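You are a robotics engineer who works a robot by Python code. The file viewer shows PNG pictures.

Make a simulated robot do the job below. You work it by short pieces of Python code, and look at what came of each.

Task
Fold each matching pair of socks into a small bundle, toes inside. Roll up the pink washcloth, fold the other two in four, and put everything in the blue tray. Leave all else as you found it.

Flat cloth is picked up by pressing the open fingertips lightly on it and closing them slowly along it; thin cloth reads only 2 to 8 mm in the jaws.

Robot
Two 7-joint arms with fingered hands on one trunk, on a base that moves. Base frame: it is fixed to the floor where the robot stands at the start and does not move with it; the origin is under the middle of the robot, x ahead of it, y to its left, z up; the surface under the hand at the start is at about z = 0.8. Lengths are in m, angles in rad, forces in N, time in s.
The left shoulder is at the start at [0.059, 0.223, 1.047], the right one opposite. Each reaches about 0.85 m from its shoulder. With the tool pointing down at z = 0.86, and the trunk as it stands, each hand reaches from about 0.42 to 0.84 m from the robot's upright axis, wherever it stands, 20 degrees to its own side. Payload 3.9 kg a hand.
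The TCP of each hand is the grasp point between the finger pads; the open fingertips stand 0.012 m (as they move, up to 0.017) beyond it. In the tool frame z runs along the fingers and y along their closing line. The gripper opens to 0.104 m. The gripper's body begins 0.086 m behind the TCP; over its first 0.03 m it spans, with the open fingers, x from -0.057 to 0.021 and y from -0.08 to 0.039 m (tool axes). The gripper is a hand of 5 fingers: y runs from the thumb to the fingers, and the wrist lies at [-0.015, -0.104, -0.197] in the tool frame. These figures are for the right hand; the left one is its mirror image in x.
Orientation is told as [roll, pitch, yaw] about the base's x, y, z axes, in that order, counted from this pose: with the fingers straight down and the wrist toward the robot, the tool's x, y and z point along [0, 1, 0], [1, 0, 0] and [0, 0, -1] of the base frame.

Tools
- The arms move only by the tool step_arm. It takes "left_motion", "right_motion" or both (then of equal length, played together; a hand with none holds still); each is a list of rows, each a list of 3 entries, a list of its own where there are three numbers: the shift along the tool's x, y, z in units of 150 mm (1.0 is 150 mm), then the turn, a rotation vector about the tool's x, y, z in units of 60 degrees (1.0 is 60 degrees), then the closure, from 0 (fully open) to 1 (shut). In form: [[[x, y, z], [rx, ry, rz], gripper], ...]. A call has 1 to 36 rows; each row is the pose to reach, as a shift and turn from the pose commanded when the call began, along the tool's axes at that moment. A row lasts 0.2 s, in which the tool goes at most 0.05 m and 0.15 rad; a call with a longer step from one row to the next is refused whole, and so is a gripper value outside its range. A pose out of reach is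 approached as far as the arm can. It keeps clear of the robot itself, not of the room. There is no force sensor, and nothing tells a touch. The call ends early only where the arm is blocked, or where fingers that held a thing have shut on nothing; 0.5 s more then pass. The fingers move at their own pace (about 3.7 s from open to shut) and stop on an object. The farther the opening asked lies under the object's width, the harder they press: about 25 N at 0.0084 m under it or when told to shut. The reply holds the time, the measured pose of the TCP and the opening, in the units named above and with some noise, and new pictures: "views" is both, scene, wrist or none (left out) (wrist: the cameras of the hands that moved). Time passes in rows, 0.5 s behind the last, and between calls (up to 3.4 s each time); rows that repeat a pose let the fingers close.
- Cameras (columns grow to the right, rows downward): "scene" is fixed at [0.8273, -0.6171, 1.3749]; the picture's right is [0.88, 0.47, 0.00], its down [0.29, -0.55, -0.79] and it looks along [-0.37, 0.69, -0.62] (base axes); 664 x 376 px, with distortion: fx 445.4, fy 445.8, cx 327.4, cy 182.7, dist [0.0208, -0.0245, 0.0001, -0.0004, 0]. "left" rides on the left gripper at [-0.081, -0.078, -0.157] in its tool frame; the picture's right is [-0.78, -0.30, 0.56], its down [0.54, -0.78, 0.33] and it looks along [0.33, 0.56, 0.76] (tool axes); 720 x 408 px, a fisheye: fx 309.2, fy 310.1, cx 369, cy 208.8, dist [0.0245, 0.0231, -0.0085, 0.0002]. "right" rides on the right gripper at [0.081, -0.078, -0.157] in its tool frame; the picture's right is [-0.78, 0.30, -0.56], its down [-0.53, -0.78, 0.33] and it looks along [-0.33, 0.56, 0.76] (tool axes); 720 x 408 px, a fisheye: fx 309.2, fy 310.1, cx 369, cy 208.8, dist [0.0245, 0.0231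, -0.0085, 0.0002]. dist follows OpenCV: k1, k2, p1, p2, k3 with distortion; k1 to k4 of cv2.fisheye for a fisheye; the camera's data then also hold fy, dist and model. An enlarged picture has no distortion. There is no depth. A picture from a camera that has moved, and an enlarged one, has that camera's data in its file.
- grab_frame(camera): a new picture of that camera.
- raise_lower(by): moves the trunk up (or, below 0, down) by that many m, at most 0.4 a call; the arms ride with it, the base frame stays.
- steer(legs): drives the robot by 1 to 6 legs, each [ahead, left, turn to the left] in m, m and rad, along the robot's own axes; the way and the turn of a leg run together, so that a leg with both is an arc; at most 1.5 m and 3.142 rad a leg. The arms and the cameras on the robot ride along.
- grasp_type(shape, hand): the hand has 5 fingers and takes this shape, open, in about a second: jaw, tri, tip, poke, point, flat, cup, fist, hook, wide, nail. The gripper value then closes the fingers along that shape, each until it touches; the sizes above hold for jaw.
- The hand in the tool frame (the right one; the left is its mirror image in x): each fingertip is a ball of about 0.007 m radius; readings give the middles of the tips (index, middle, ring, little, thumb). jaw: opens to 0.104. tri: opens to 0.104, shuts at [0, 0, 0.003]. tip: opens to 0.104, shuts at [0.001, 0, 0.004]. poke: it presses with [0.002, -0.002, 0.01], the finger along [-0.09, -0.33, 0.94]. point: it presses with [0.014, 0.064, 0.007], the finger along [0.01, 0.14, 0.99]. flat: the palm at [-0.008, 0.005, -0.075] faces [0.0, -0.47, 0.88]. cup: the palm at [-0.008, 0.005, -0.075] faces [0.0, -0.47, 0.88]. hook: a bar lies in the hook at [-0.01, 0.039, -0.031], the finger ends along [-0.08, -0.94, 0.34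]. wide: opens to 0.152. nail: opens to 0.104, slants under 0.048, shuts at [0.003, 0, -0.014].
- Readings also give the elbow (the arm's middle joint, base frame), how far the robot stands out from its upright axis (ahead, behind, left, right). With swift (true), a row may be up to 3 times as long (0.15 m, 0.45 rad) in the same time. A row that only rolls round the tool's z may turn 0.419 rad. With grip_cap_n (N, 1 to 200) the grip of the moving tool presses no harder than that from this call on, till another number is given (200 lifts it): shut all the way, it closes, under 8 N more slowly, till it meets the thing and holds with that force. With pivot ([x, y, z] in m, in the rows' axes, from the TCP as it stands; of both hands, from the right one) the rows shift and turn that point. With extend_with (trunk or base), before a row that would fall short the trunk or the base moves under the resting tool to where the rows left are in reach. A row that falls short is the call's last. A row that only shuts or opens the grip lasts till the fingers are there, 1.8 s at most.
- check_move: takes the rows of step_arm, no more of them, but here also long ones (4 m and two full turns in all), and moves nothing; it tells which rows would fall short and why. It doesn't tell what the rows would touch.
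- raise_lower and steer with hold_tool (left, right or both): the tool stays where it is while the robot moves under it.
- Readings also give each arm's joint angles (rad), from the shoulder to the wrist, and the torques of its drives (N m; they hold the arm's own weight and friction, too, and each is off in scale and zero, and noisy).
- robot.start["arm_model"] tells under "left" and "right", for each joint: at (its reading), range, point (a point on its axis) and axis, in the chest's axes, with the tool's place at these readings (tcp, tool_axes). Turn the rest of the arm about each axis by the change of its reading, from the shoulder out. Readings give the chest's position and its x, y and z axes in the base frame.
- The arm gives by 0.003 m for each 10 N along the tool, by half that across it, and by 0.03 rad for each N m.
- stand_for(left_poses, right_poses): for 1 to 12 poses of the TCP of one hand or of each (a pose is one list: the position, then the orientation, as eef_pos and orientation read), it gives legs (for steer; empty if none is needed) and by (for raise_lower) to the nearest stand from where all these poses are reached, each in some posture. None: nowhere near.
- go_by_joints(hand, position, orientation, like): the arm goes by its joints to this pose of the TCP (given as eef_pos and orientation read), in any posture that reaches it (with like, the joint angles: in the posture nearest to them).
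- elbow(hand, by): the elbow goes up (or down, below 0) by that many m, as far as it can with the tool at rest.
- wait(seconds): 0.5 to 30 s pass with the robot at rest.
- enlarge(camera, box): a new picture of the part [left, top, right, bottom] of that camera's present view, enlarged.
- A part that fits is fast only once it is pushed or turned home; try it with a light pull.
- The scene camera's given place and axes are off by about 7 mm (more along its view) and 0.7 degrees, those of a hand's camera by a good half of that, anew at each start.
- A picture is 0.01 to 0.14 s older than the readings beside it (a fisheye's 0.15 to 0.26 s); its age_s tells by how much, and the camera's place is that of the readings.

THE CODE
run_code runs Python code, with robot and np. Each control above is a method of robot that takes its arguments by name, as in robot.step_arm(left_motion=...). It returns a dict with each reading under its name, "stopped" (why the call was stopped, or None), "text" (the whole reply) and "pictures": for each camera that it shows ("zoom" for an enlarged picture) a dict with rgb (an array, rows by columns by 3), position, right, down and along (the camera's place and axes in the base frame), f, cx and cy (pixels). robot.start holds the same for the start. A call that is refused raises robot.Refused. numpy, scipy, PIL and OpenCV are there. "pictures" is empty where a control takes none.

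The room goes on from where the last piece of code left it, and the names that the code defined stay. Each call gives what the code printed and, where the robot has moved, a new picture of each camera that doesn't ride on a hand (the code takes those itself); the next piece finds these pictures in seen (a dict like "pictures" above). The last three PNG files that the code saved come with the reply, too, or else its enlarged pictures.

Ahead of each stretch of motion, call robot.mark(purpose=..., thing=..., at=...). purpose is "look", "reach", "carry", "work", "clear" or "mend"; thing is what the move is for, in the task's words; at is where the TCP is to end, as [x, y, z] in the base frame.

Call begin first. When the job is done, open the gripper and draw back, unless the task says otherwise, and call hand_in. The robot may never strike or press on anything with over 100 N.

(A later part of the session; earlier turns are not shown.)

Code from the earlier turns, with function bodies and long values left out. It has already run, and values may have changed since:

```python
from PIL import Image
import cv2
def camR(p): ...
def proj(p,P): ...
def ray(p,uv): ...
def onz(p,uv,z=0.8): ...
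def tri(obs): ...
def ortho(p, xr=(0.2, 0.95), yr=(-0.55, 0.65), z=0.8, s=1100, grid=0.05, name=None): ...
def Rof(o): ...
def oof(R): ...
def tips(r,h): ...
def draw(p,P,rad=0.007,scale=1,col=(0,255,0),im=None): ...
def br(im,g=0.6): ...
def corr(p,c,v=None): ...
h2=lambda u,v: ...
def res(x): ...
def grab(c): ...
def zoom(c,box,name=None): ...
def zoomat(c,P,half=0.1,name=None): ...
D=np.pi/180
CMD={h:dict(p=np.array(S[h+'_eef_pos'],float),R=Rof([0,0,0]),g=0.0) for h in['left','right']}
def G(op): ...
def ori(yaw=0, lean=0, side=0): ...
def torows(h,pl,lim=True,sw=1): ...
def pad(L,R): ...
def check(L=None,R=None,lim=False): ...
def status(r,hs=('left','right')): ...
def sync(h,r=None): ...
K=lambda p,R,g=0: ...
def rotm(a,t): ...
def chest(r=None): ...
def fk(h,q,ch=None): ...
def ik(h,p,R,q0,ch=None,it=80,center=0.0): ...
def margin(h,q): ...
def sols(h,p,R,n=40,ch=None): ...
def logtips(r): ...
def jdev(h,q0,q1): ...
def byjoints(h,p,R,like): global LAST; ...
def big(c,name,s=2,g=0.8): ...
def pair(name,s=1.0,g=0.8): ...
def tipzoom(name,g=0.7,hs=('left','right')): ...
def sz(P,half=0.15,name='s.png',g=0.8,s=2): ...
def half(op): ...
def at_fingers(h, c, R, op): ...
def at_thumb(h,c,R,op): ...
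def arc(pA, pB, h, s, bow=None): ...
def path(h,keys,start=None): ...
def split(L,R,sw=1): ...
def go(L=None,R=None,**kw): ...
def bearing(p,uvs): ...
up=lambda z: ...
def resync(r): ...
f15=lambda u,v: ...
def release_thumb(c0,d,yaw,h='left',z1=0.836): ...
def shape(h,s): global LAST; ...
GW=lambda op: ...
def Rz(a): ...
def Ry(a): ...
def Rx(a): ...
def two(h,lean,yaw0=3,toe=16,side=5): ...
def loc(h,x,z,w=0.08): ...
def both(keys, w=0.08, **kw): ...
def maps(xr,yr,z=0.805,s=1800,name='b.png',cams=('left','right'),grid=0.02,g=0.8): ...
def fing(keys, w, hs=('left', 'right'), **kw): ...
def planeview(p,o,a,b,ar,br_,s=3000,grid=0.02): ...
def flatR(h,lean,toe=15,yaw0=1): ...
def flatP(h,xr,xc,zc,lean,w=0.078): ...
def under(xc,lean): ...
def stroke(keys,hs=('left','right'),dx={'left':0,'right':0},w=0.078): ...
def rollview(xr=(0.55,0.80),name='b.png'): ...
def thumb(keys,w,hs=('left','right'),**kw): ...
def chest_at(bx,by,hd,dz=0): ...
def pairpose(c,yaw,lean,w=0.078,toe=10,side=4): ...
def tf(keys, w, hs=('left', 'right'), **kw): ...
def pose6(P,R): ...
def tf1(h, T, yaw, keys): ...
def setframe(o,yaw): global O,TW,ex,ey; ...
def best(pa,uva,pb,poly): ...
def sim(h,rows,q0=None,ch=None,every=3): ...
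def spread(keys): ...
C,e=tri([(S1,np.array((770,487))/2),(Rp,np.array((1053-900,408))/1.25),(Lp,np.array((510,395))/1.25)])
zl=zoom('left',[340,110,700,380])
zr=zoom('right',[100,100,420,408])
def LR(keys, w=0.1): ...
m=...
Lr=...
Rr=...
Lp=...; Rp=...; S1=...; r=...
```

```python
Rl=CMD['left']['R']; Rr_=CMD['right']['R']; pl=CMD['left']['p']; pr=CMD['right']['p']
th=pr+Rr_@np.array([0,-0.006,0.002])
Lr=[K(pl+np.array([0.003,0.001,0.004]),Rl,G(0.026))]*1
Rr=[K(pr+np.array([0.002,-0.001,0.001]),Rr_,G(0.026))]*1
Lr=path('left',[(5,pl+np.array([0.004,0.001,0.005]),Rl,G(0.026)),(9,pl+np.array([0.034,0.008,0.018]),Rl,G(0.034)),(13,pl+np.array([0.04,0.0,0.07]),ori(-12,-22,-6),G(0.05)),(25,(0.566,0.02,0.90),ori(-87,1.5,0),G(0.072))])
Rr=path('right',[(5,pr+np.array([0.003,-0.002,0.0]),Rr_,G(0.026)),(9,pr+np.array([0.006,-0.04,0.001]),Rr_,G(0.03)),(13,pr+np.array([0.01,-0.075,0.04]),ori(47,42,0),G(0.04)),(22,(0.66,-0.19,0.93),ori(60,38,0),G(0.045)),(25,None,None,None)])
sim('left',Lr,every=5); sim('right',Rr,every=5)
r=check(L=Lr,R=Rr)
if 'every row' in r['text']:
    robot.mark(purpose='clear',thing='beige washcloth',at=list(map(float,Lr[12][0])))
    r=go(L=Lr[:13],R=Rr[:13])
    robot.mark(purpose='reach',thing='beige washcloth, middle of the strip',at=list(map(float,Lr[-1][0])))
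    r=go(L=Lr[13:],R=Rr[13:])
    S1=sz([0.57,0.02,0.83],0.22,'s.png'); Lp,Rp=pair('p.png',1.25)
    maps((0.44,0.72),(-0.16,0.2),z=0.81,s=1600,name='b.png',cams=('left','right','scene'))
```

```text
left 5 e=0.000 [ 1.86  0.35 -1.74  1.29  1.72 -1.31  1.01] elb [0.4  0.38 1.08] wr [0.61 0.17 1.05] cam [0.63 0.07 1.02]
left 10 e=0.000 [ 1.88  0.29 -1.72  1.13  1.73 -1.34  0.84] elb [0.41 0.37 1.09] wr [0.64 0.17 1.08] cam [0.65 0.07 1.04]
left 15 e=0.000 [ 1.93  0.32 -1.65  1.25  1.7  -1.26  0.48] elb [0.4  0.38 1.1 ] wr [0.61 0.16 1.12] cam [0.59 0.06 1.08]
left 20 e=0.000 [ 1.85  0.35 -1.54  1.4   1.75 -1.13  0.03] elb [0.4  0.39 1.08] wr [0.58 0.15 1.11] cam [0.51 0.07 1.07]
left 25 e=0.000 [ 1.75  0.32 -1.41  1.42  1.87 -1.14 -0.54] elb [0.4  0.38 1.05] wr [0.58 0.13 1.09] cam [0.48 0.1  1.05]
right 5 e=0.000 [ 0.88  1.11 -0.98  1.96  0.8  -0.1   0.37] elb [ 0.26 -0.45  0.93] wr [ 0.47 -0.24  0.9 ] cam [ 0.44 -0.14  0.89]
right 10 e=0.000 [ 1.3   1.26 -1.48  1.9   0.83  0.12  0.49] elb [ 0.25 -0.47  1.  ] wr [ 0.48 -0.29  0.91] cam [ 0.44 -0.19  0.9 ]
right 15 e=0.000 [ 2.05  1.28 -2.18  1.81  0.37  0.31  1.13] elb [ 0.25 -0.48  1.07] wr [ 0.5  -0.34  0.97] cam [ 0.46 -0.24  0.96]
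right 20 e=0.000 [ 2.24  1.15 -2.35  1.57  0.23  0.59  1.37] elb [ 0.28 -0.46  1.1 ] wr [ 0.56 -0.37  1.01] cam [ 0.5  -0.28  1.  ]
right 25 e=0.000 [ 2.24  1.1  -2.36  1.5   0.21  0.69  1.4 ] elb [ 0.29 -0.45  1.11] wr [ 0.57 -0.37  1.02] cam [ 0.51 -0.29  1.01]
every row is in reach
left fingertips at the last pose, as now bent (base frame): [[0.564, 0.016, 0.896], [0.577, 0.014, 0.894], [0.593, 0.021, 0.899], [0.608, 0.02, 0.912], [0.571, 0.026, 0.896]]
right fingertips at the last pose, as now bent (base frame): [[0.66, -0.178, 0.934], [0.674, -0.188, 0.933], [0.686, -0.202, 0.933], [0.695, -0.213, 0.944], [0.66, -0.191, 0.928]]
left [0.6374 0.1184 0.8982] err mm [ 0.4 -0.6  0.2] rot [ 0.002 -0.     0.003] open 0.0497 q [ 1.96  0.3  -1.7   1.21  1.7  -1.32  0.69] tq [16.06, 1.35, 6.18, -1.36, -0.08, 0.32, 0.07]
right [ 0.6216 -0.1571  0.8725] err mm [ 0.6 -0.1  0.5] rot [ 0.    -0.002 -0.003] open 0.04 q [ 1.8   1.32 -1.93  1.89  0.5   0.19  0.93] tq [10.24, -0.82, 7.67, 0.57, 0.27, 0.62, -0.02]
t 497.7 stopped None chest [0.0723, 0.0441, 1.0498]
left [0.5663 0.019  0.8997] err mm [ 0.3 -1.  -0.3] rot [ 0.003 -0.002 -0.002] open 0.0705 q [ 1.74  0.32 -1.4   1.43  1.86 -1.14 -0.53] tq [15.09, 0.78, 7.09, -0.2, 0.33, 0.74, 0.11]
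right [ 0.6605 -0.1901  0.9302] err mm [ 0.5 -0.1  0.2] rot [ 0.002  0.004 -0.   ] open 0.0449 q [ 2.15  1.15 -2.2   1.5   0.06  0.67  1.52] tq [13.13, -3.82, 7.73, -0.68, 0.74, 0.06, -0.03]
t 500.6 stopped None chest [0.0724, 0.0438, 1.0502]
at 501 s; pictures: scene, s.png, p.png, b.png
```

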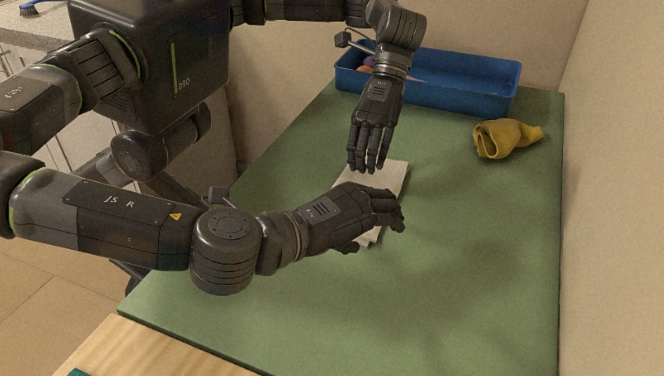

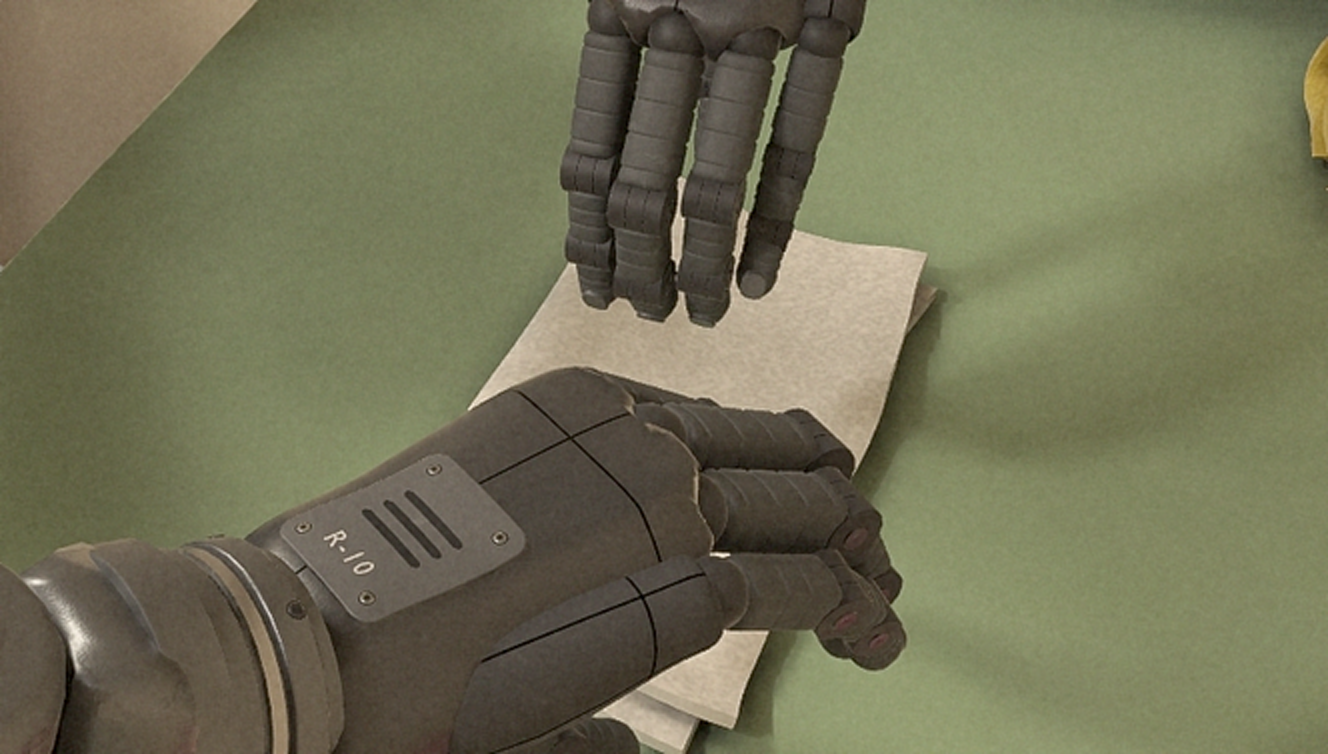

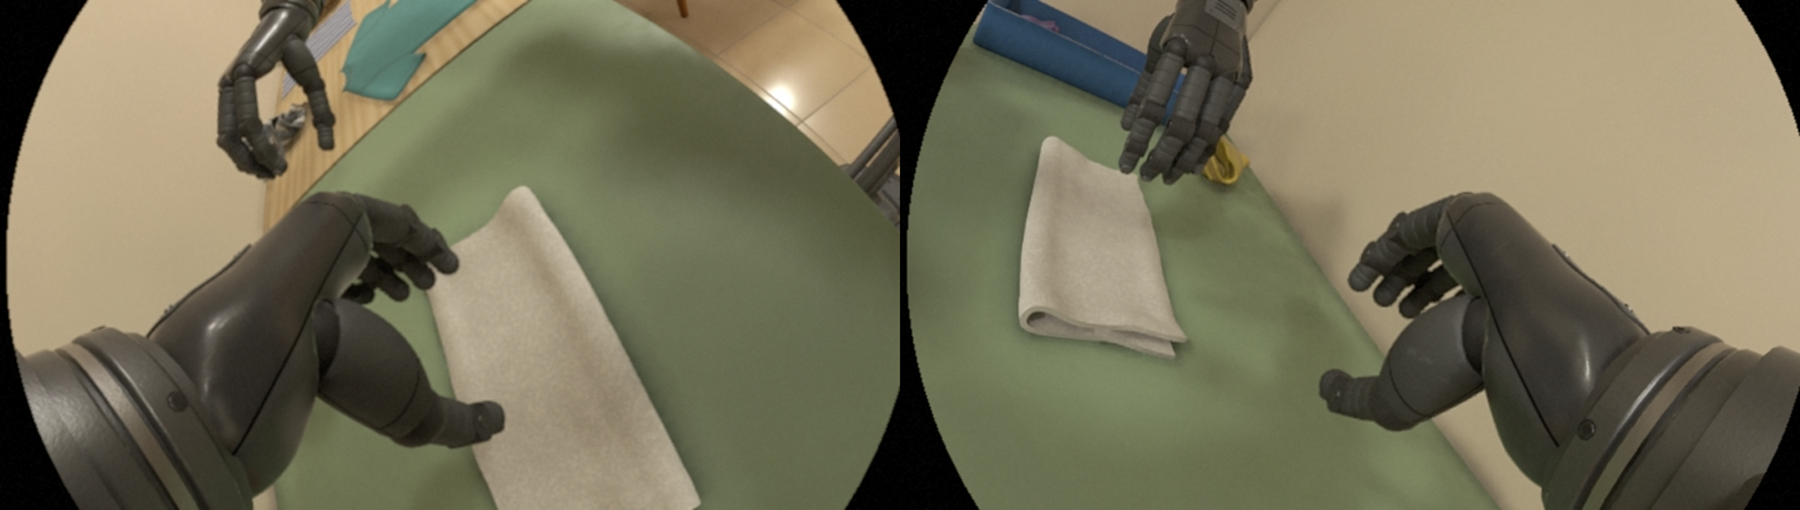

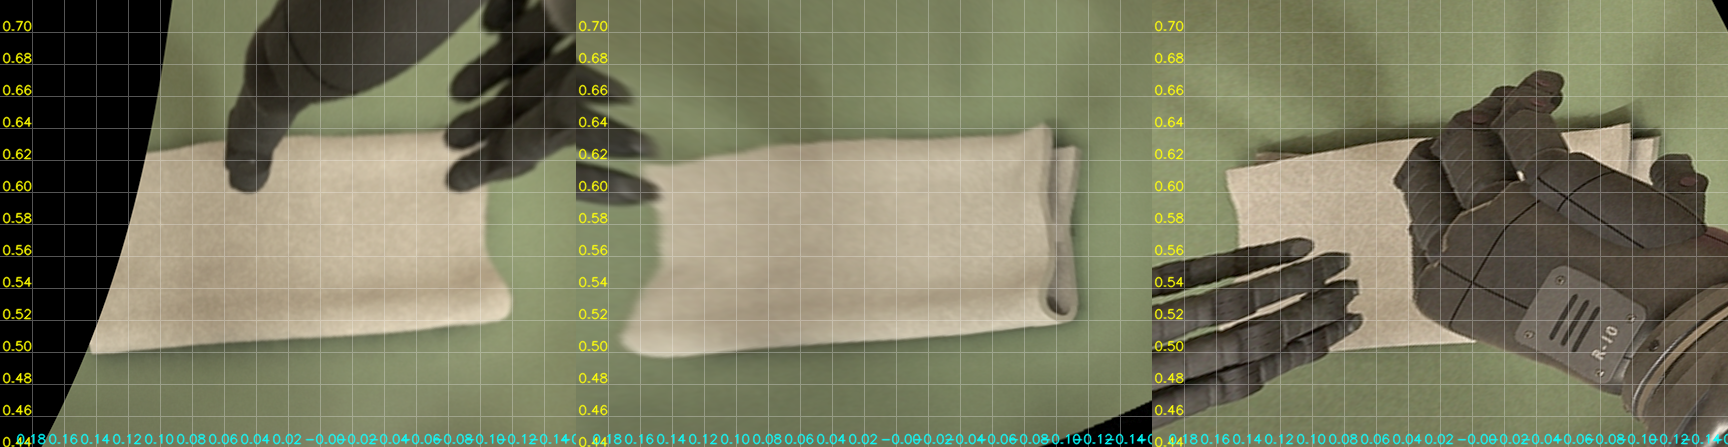

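```python
print(r['left_fingertips'])
zr=zoom('right',[70,210,250,330]); Image.fromarray(cv2.resize(br(zr['rgb'],0.8),None,fx=1.5,fy=1.5,interpolation=cv2.INTER_CUBIC)).save('r.png')
```

```text
[[-0.0054, 0.0431, 0.0039], [0.0111, 0.0424, 0.0035], [0.0281, 0.0434, 0.0003], [0.0416, 0.0459, -0.0131], [0.0002, -0.0441, 0.0025]]
at 501 s; pictures: r.png
```

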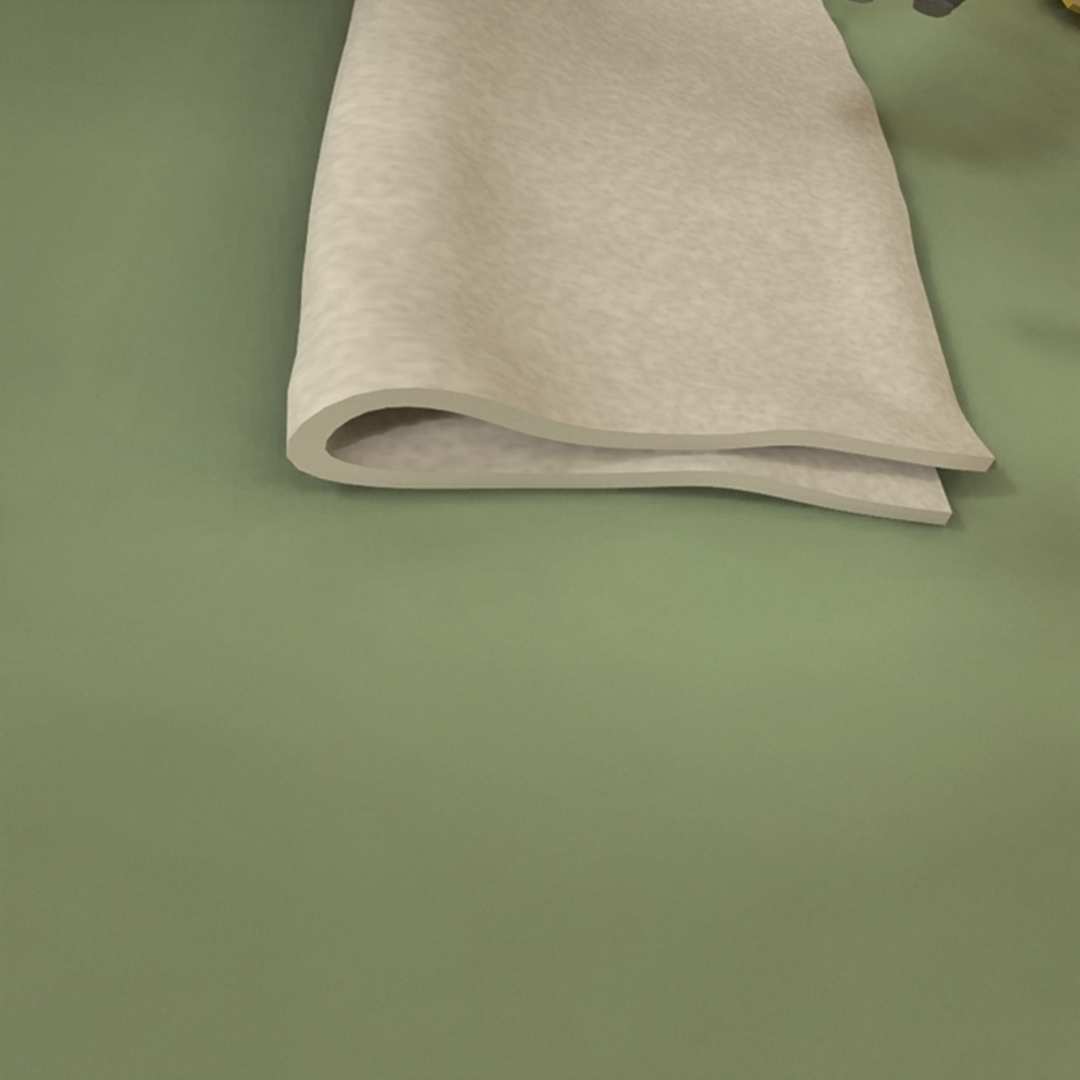

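```python
RL=ori(-86,1.5,0); P=np.array([0.568,0.0215,0.8168])
Lr=path('left',[(5,P+up(0.012),RL,G(0.072)),(8,P,RL,G(0.072))])
Lr+=[K(P,RL,G(o)) for o in np.linspace(0.068,0.016,14)]+[K(P,RL,1)]
robot.mark(purpose='reach',thing='beige washcloth, middle of the strip',at=list(map(float,P)))
r=go(L=Lr,grip_cap_n=12)
print(tips(r,'left').round(4))
S1=sz([0.57,0.02,0.83],0.2,'s.png'); Lp,Rp=pair('p.png',1.25)
zr=zoomat('right',P,0.13,'r.png')
```

```text
left [0.568  0.0203 0.8174] err mm [ 0.  -1.2  0.6] rot [-0.002 -0.002 -0.002] open 0.0168 q [ 1.61  0.34 -1.47  1.44  1.78 -1.02 -0.56] tq [14.86, 0.43, 6.3, 0.24, 0.16, 0.39, -0.06]
t 507.8 stopped None chest [0.0718, 0.0438, 1.0508]
[[0.563  0.0044 0.8143]
 [0.5804 0.0065 0.8149]
 [0.5974 0.0098 0.8167]
 [0.6108 0.0098 0.8303]
 [0.5666 0.0285 0.816 ]]
at 508 s; pictures: scene, s.png, p.png, r.png
```

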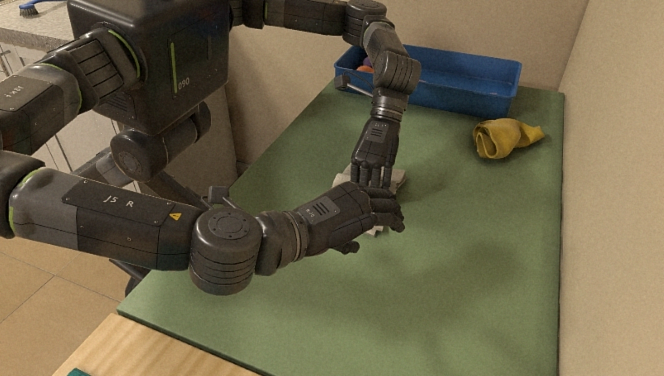

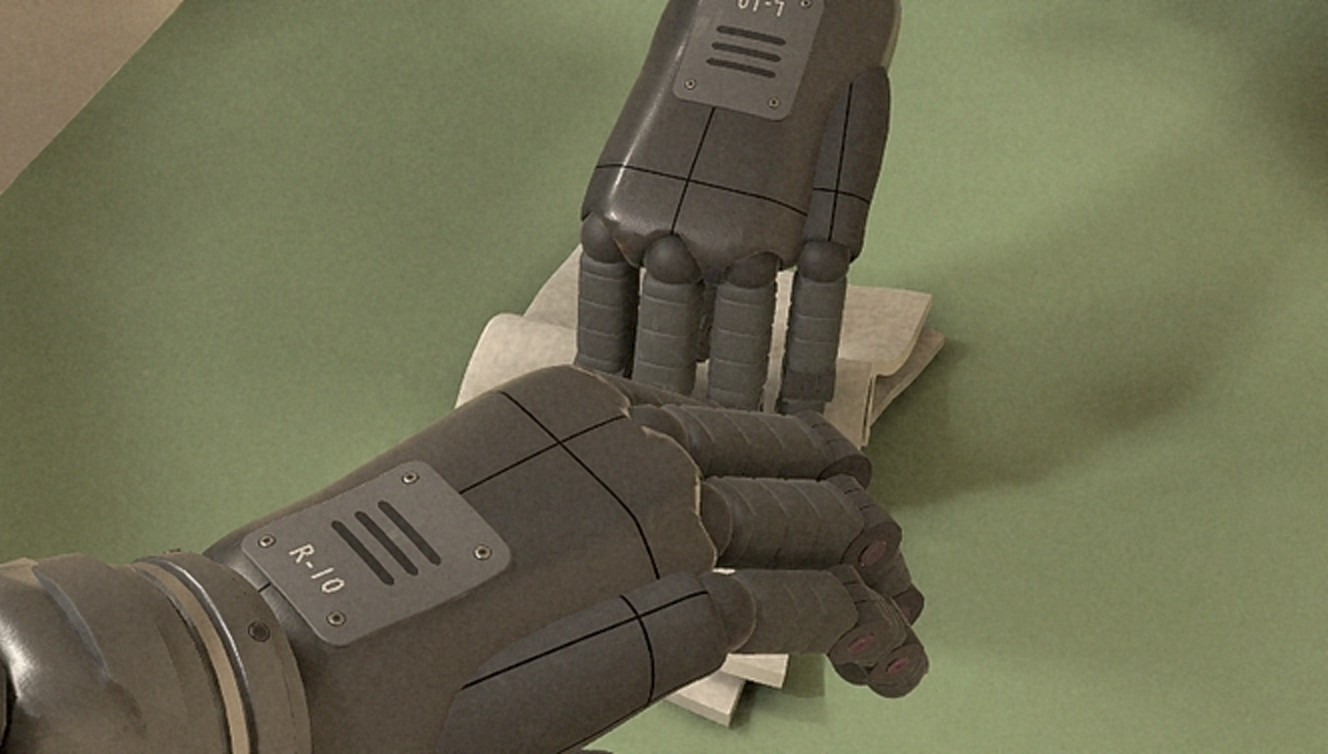

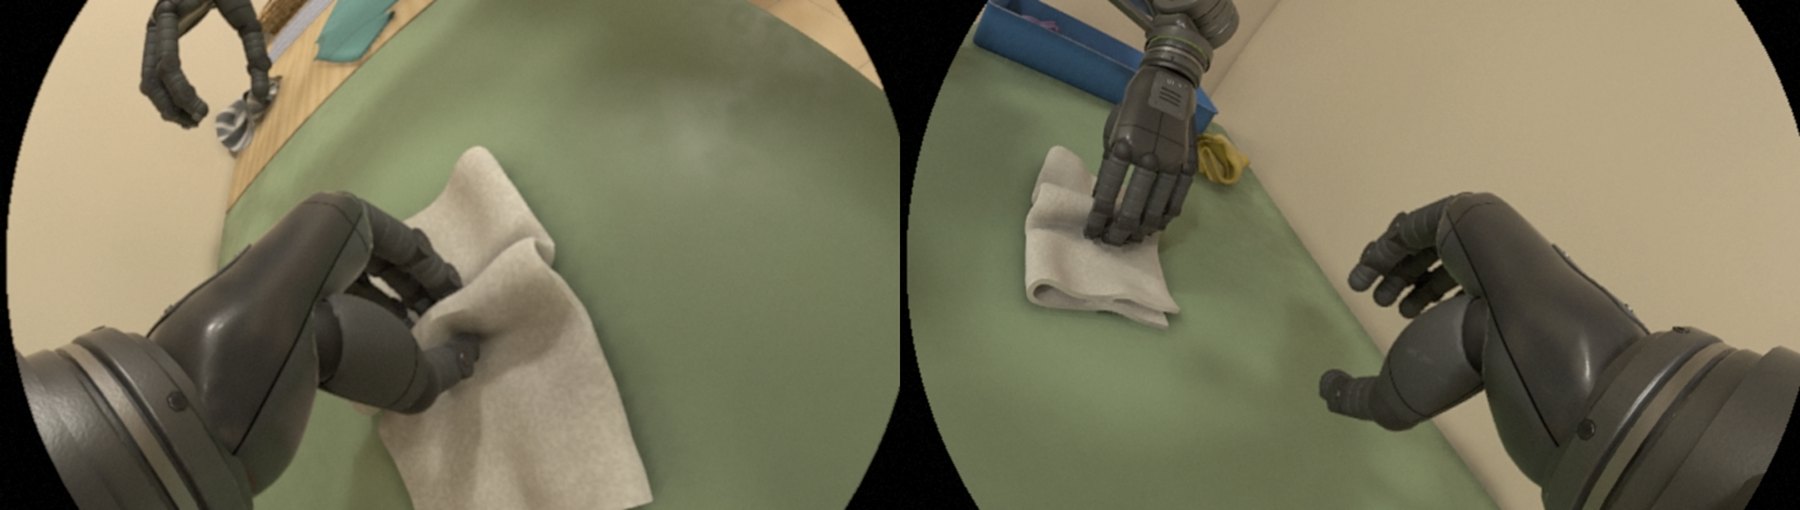

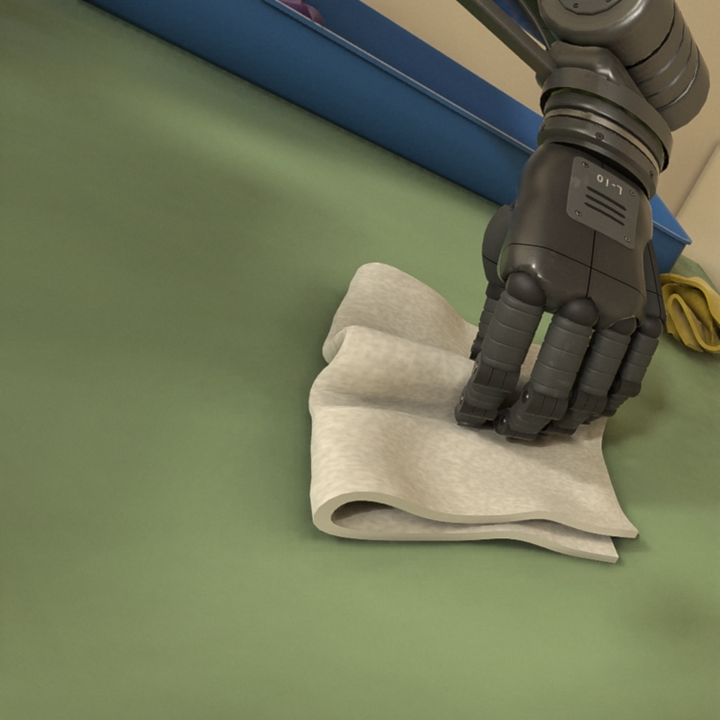

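```python
Lr=path('left',[(3,P+up(0.022),RL,1),(10,P+np.array([0.005,0.01,0.15]),ori(-80,1.5,0),1)])
robot.mark(purpose='carry',thing='beige washcloth',at=[0.72,0.572,1.01])
r=go(L=Lr)
S1=sz([0.57,0.03,0.92],0.2,'s.png'); Lp,Rp=pair('p.png',1.25)
zr=zoomat('right',CMD['left']['p']-up(0.04),0.13,'r.png')
```

```text
left [0.5736 0.0309 0.9668] err mm [ 0.6 -0.6  0. ] rot [-0.003 -0.003  0.   ] open 0.0103 q [ 1.87  0.35 -1.38  1.43  1.9  -1.18 -0.38] tq [15.37, 0.79, 7.39, -1.33, 0.32, 0.73, 0.02]
t 510.5 stopped None chest [0.0725, 0.044, 1.0498]
at 511 s; pictures: scene, s.png, p.png, r.png
```

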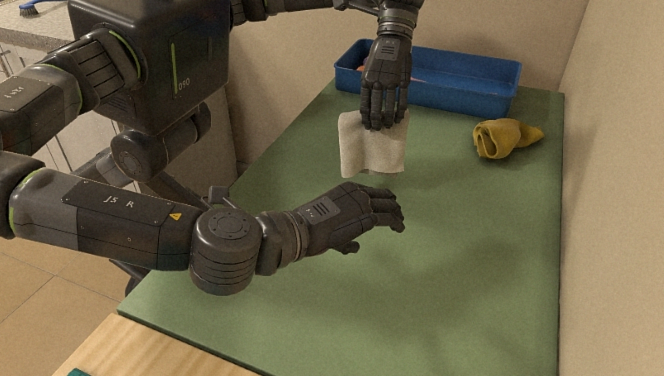

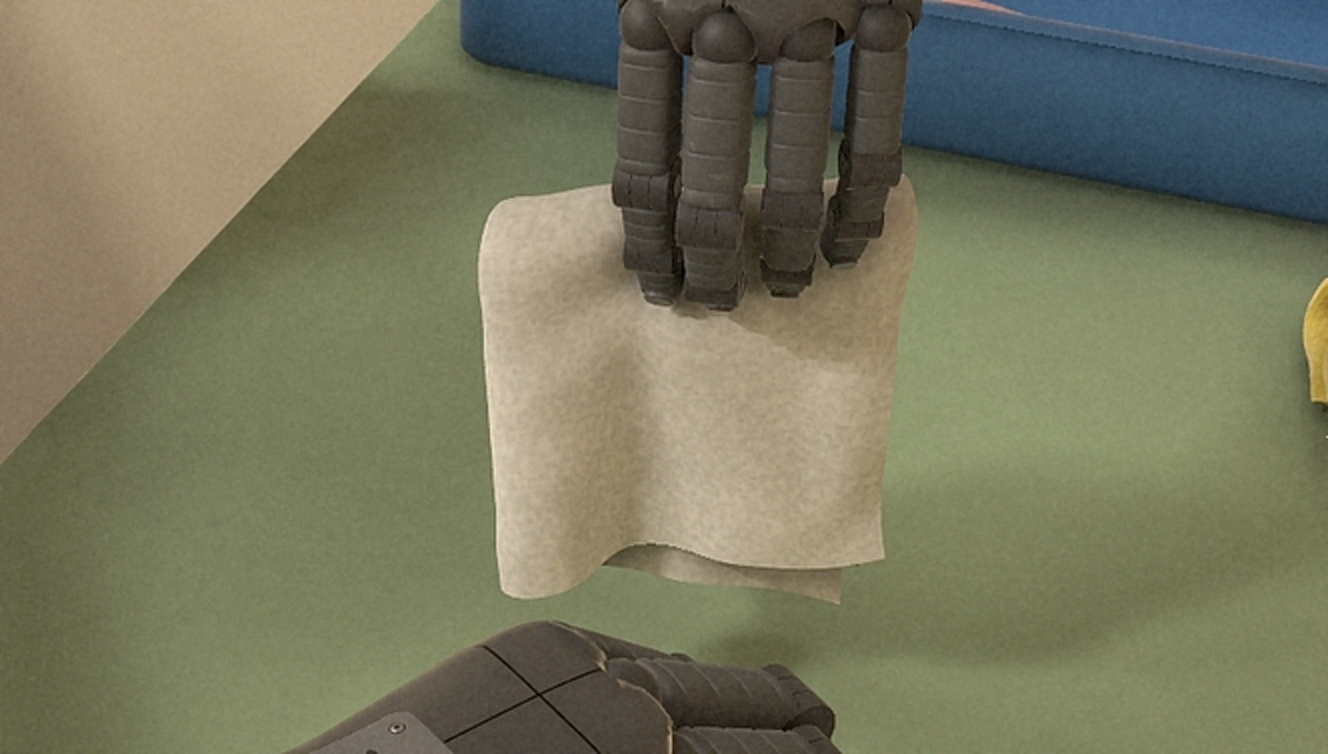

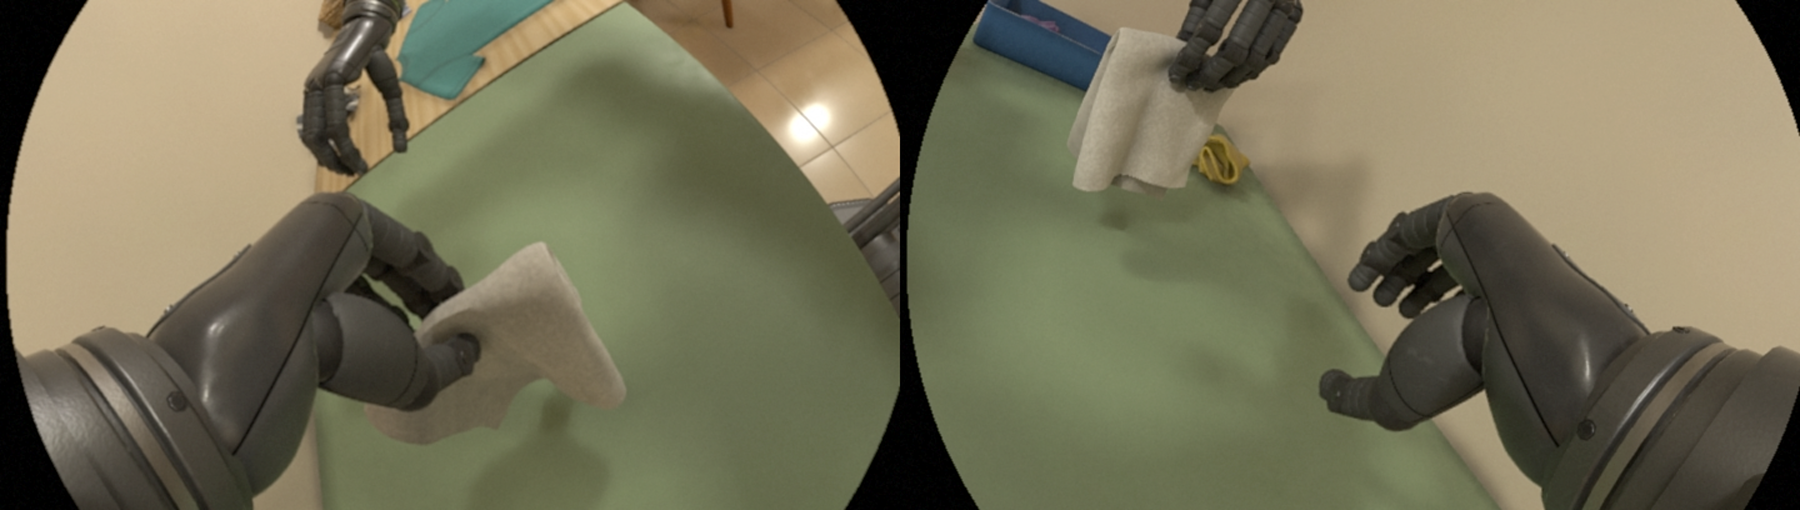

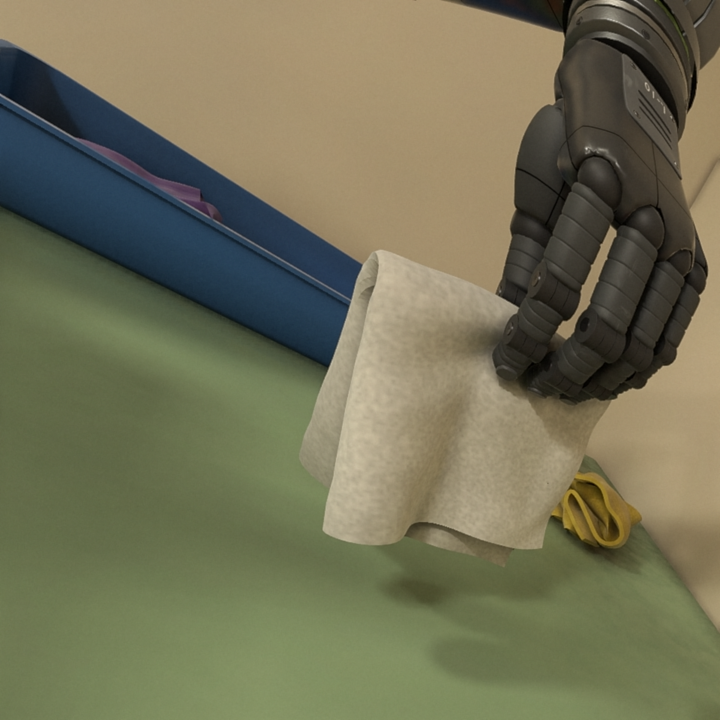

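```python
Lr=path('left',[(7,(0.62,0.20,1.015),ori(-52,8,0),1),(15,(0.68,0.45,1.015),ori(-12,18,2),1),(21,(0.715,0.569,0.995),ori(4.6,22,3),1)])
sim('left',Lr,every=7)
r=check(L=Lr)
if 'every row' in r['text']:
    robot.mark(purpose='carry',thing='beige washcloth',at=[0.715,0.569,0.995])
    r=go(L=Lr)
    S1=sz([0.68,0.56,0.92],0.2,'s.png'); Lp=big('left','l.png',2)
    maps((0.42,0.82),(0.40,0.70),z=0.805,s=1800,name='b.png',cams=('left',))
```

```text
left 7 e=0.000 [ 1.93  0.74 -1.36  1.53  1.82 -1.13 -0.16] elb [0.33 0.49 1.09] wr [0.55 0.31 1.2 ] cam [0.5  0.23 1.16]
left 14 e=0.000 [ 1.93  1.06 -1.41  1.46  1.54 -0.96  0.06] elb [0.25 0.56 1.08] wr [0.53 0.48 1.17] cam [0.53 0.38 1.14]
left 21 e=0.000 [ 1.88  1.07 -1.46  1.2   1.32 -0.8   0.2 ] elb [0.25 0.56 1.07] wr [0.54 0.56 1.14] cam [0.59 0.47 1.11]
every row is in reach
left fingertips at the last pose, as now bent (base frame): [[0.73, 0.564, 0.996], [0.727, 0.581, 0.997], [0.719, 0.597, 0.999], [0.715, 0.611, 1.012], [0.708, 0.567, 0.99]]
left [0.7147 0.5674 0.9951] err mm [-0.3 -1.6  0.1] rot [-0.003 -0.002 -0.003] open 0.0087 q [ 1.86  1.07 -1.42  1.21  1.3  -0.81  0.21] tq [12.09, -0.26, 7.0, 0.36, -0.16, 1.15, 0.11]
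t 516.5 stopped None chest [0.0715, 0.0458, 1.051]
at 517 s; pictures: scene, s.png, l.png, b.png
```

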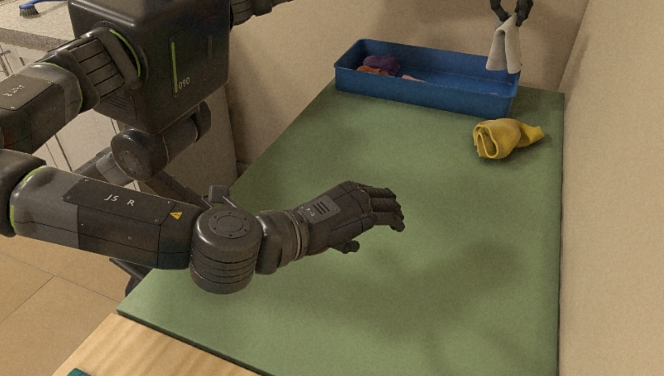

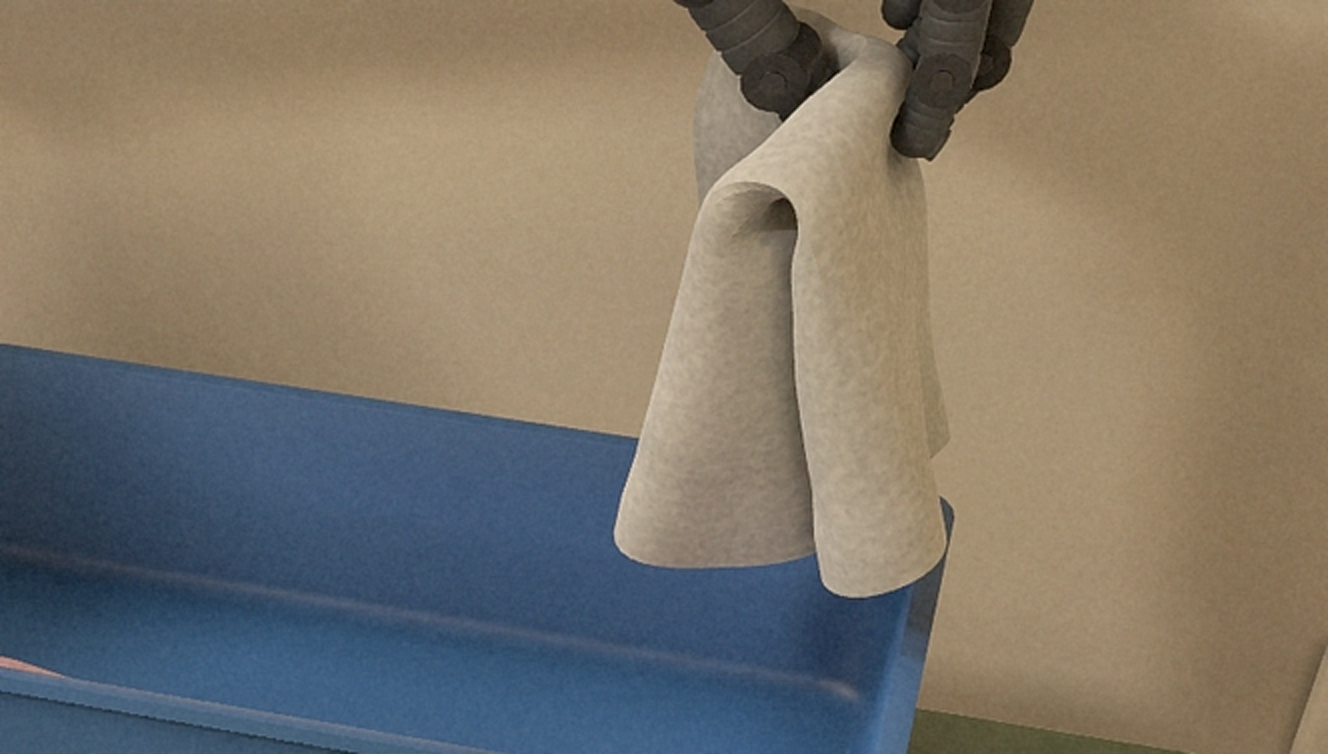

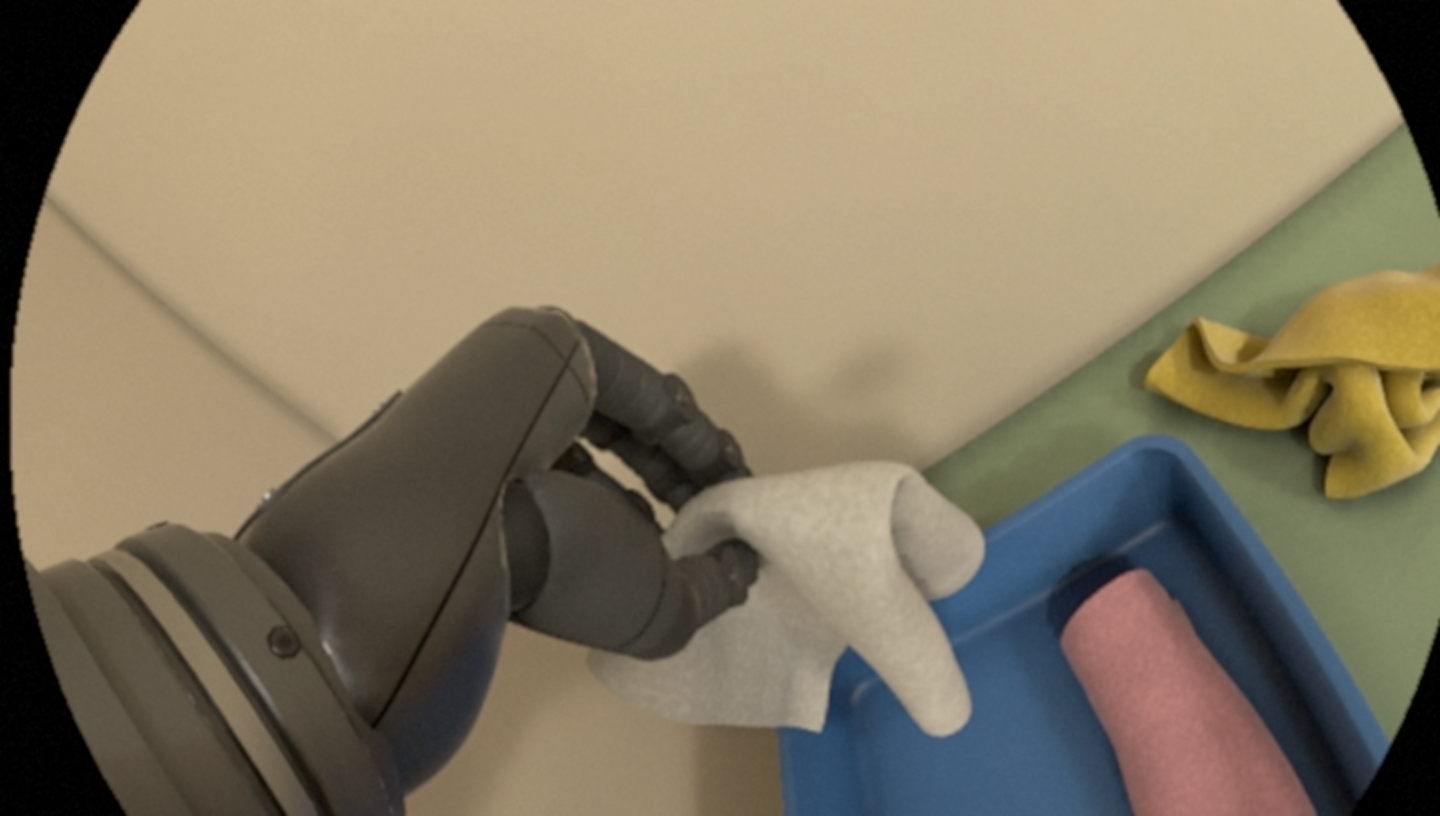

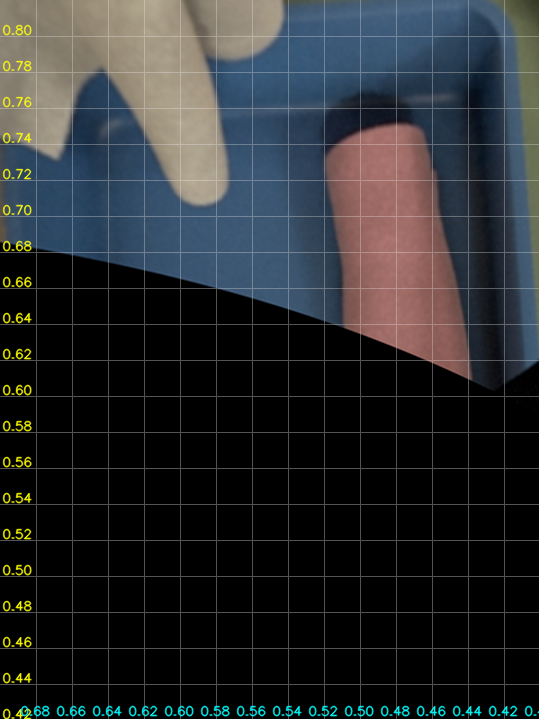

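```python
def ty(x): return 0.5715+(x-0.68)*np.tan(4.6*D)
ks=[(4,0.795,0.985,28),(7,0.787,0.953,30),(10,0.755,0.922,32),(14,0.712,0.882,34),(18,0.68,0.85,35),(22,0.652,0.833,36)]
Lr=path('left',[(t,(x,ty(x),z),ori(4.6,l,3),1) for t,x,z,l in ks])
sim('left',Lr,every=4)
r=check(L=Lr)
if 'every row' in r['text']:
    robot.mark(purpose='carry',thing='beige washcloth: lay it in the tray',at=list(map(float,Lr[-1][0])))
    r=go(L=Lr)
    S1=sz([0.66,0.56,0.86],0.2,'s.png'); Lp=big('left','l.png',2)
    maps((0.5,0.82),(0.40,0.70),z=0.815,s=1800,name='b.png',cams=('left',))
```

```text
left 4 e=0.000 [ 1.79  0.81 -1.37  0.76  1.43 -0.62 -0.06] elb [0.32 0.51 1.06] wr [0.61 0.57 1.11] cam [0.66 0.48 1.08]
left 8 e=0.000 [ 1.7   0.93 -1.41  0.96  1.31 -0.48  0.13] elb [0.29 0.54 1.04] wr [0.59 0.57 1.06] cam [0.64 0.48 1.03]
left 12 e=0.000 [ 1.57  1.11 -1.41  1.26  0.97 -0.38  0.51] elb [0.23 0.57 1.02] wr [0.54 0.56 1.01] cam [0.59 0.48 0.99]
left 16 e=0.000 [ 1.37  1.22 -1.3   1.43  0.64 -0.33  0.83] elb [0.2  0.58 1.  ] wr [0.5  0.56 0.97] cam [0.55 0.47 0.95]
left 20 e=0.000 [ 1.16  1.29 -1.15  1.54  0.36 -0.31  1.07] elb [0.17 0.59 0.99] wr [0.46 0.56 0.94] cam [0.52 0.47 0.92]
left 22 e=0.000 [ 1.06  1.32 -1.09  1.58  0.25 -0.31  1.18] elb [0.16 0.59 0.99] wr [0.45 0.56 0.93] cam [0.51 0.47 0.91]
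every row is in reach
left fingertips at the last pose, as now bent (base frame): [[0.665, 0.564, 0.836], [0.664, 0.581, 0.837], [0.655, 0.597, 0.837], [0.648, 0.611, 0.849], [0.646, 0.571, 0.827]]
left [0.6522 0.5683 0.8326] err mm [ 0.2 -0.9 -0.4] rot [-0.001  0.003  0.002] open 0.009 q [ 1.07  1.32 -1.09  1.59  0.27 -0.32  1.17] tq [8.86, 9.17, 7.74, 0.85, -0.18, 0.3, 0.0]
t 521.9 stopped None chest [0.0711, 0.0459, 1.0506]
at 522 s; pictures: scene, s.png, l.png, b.png
```

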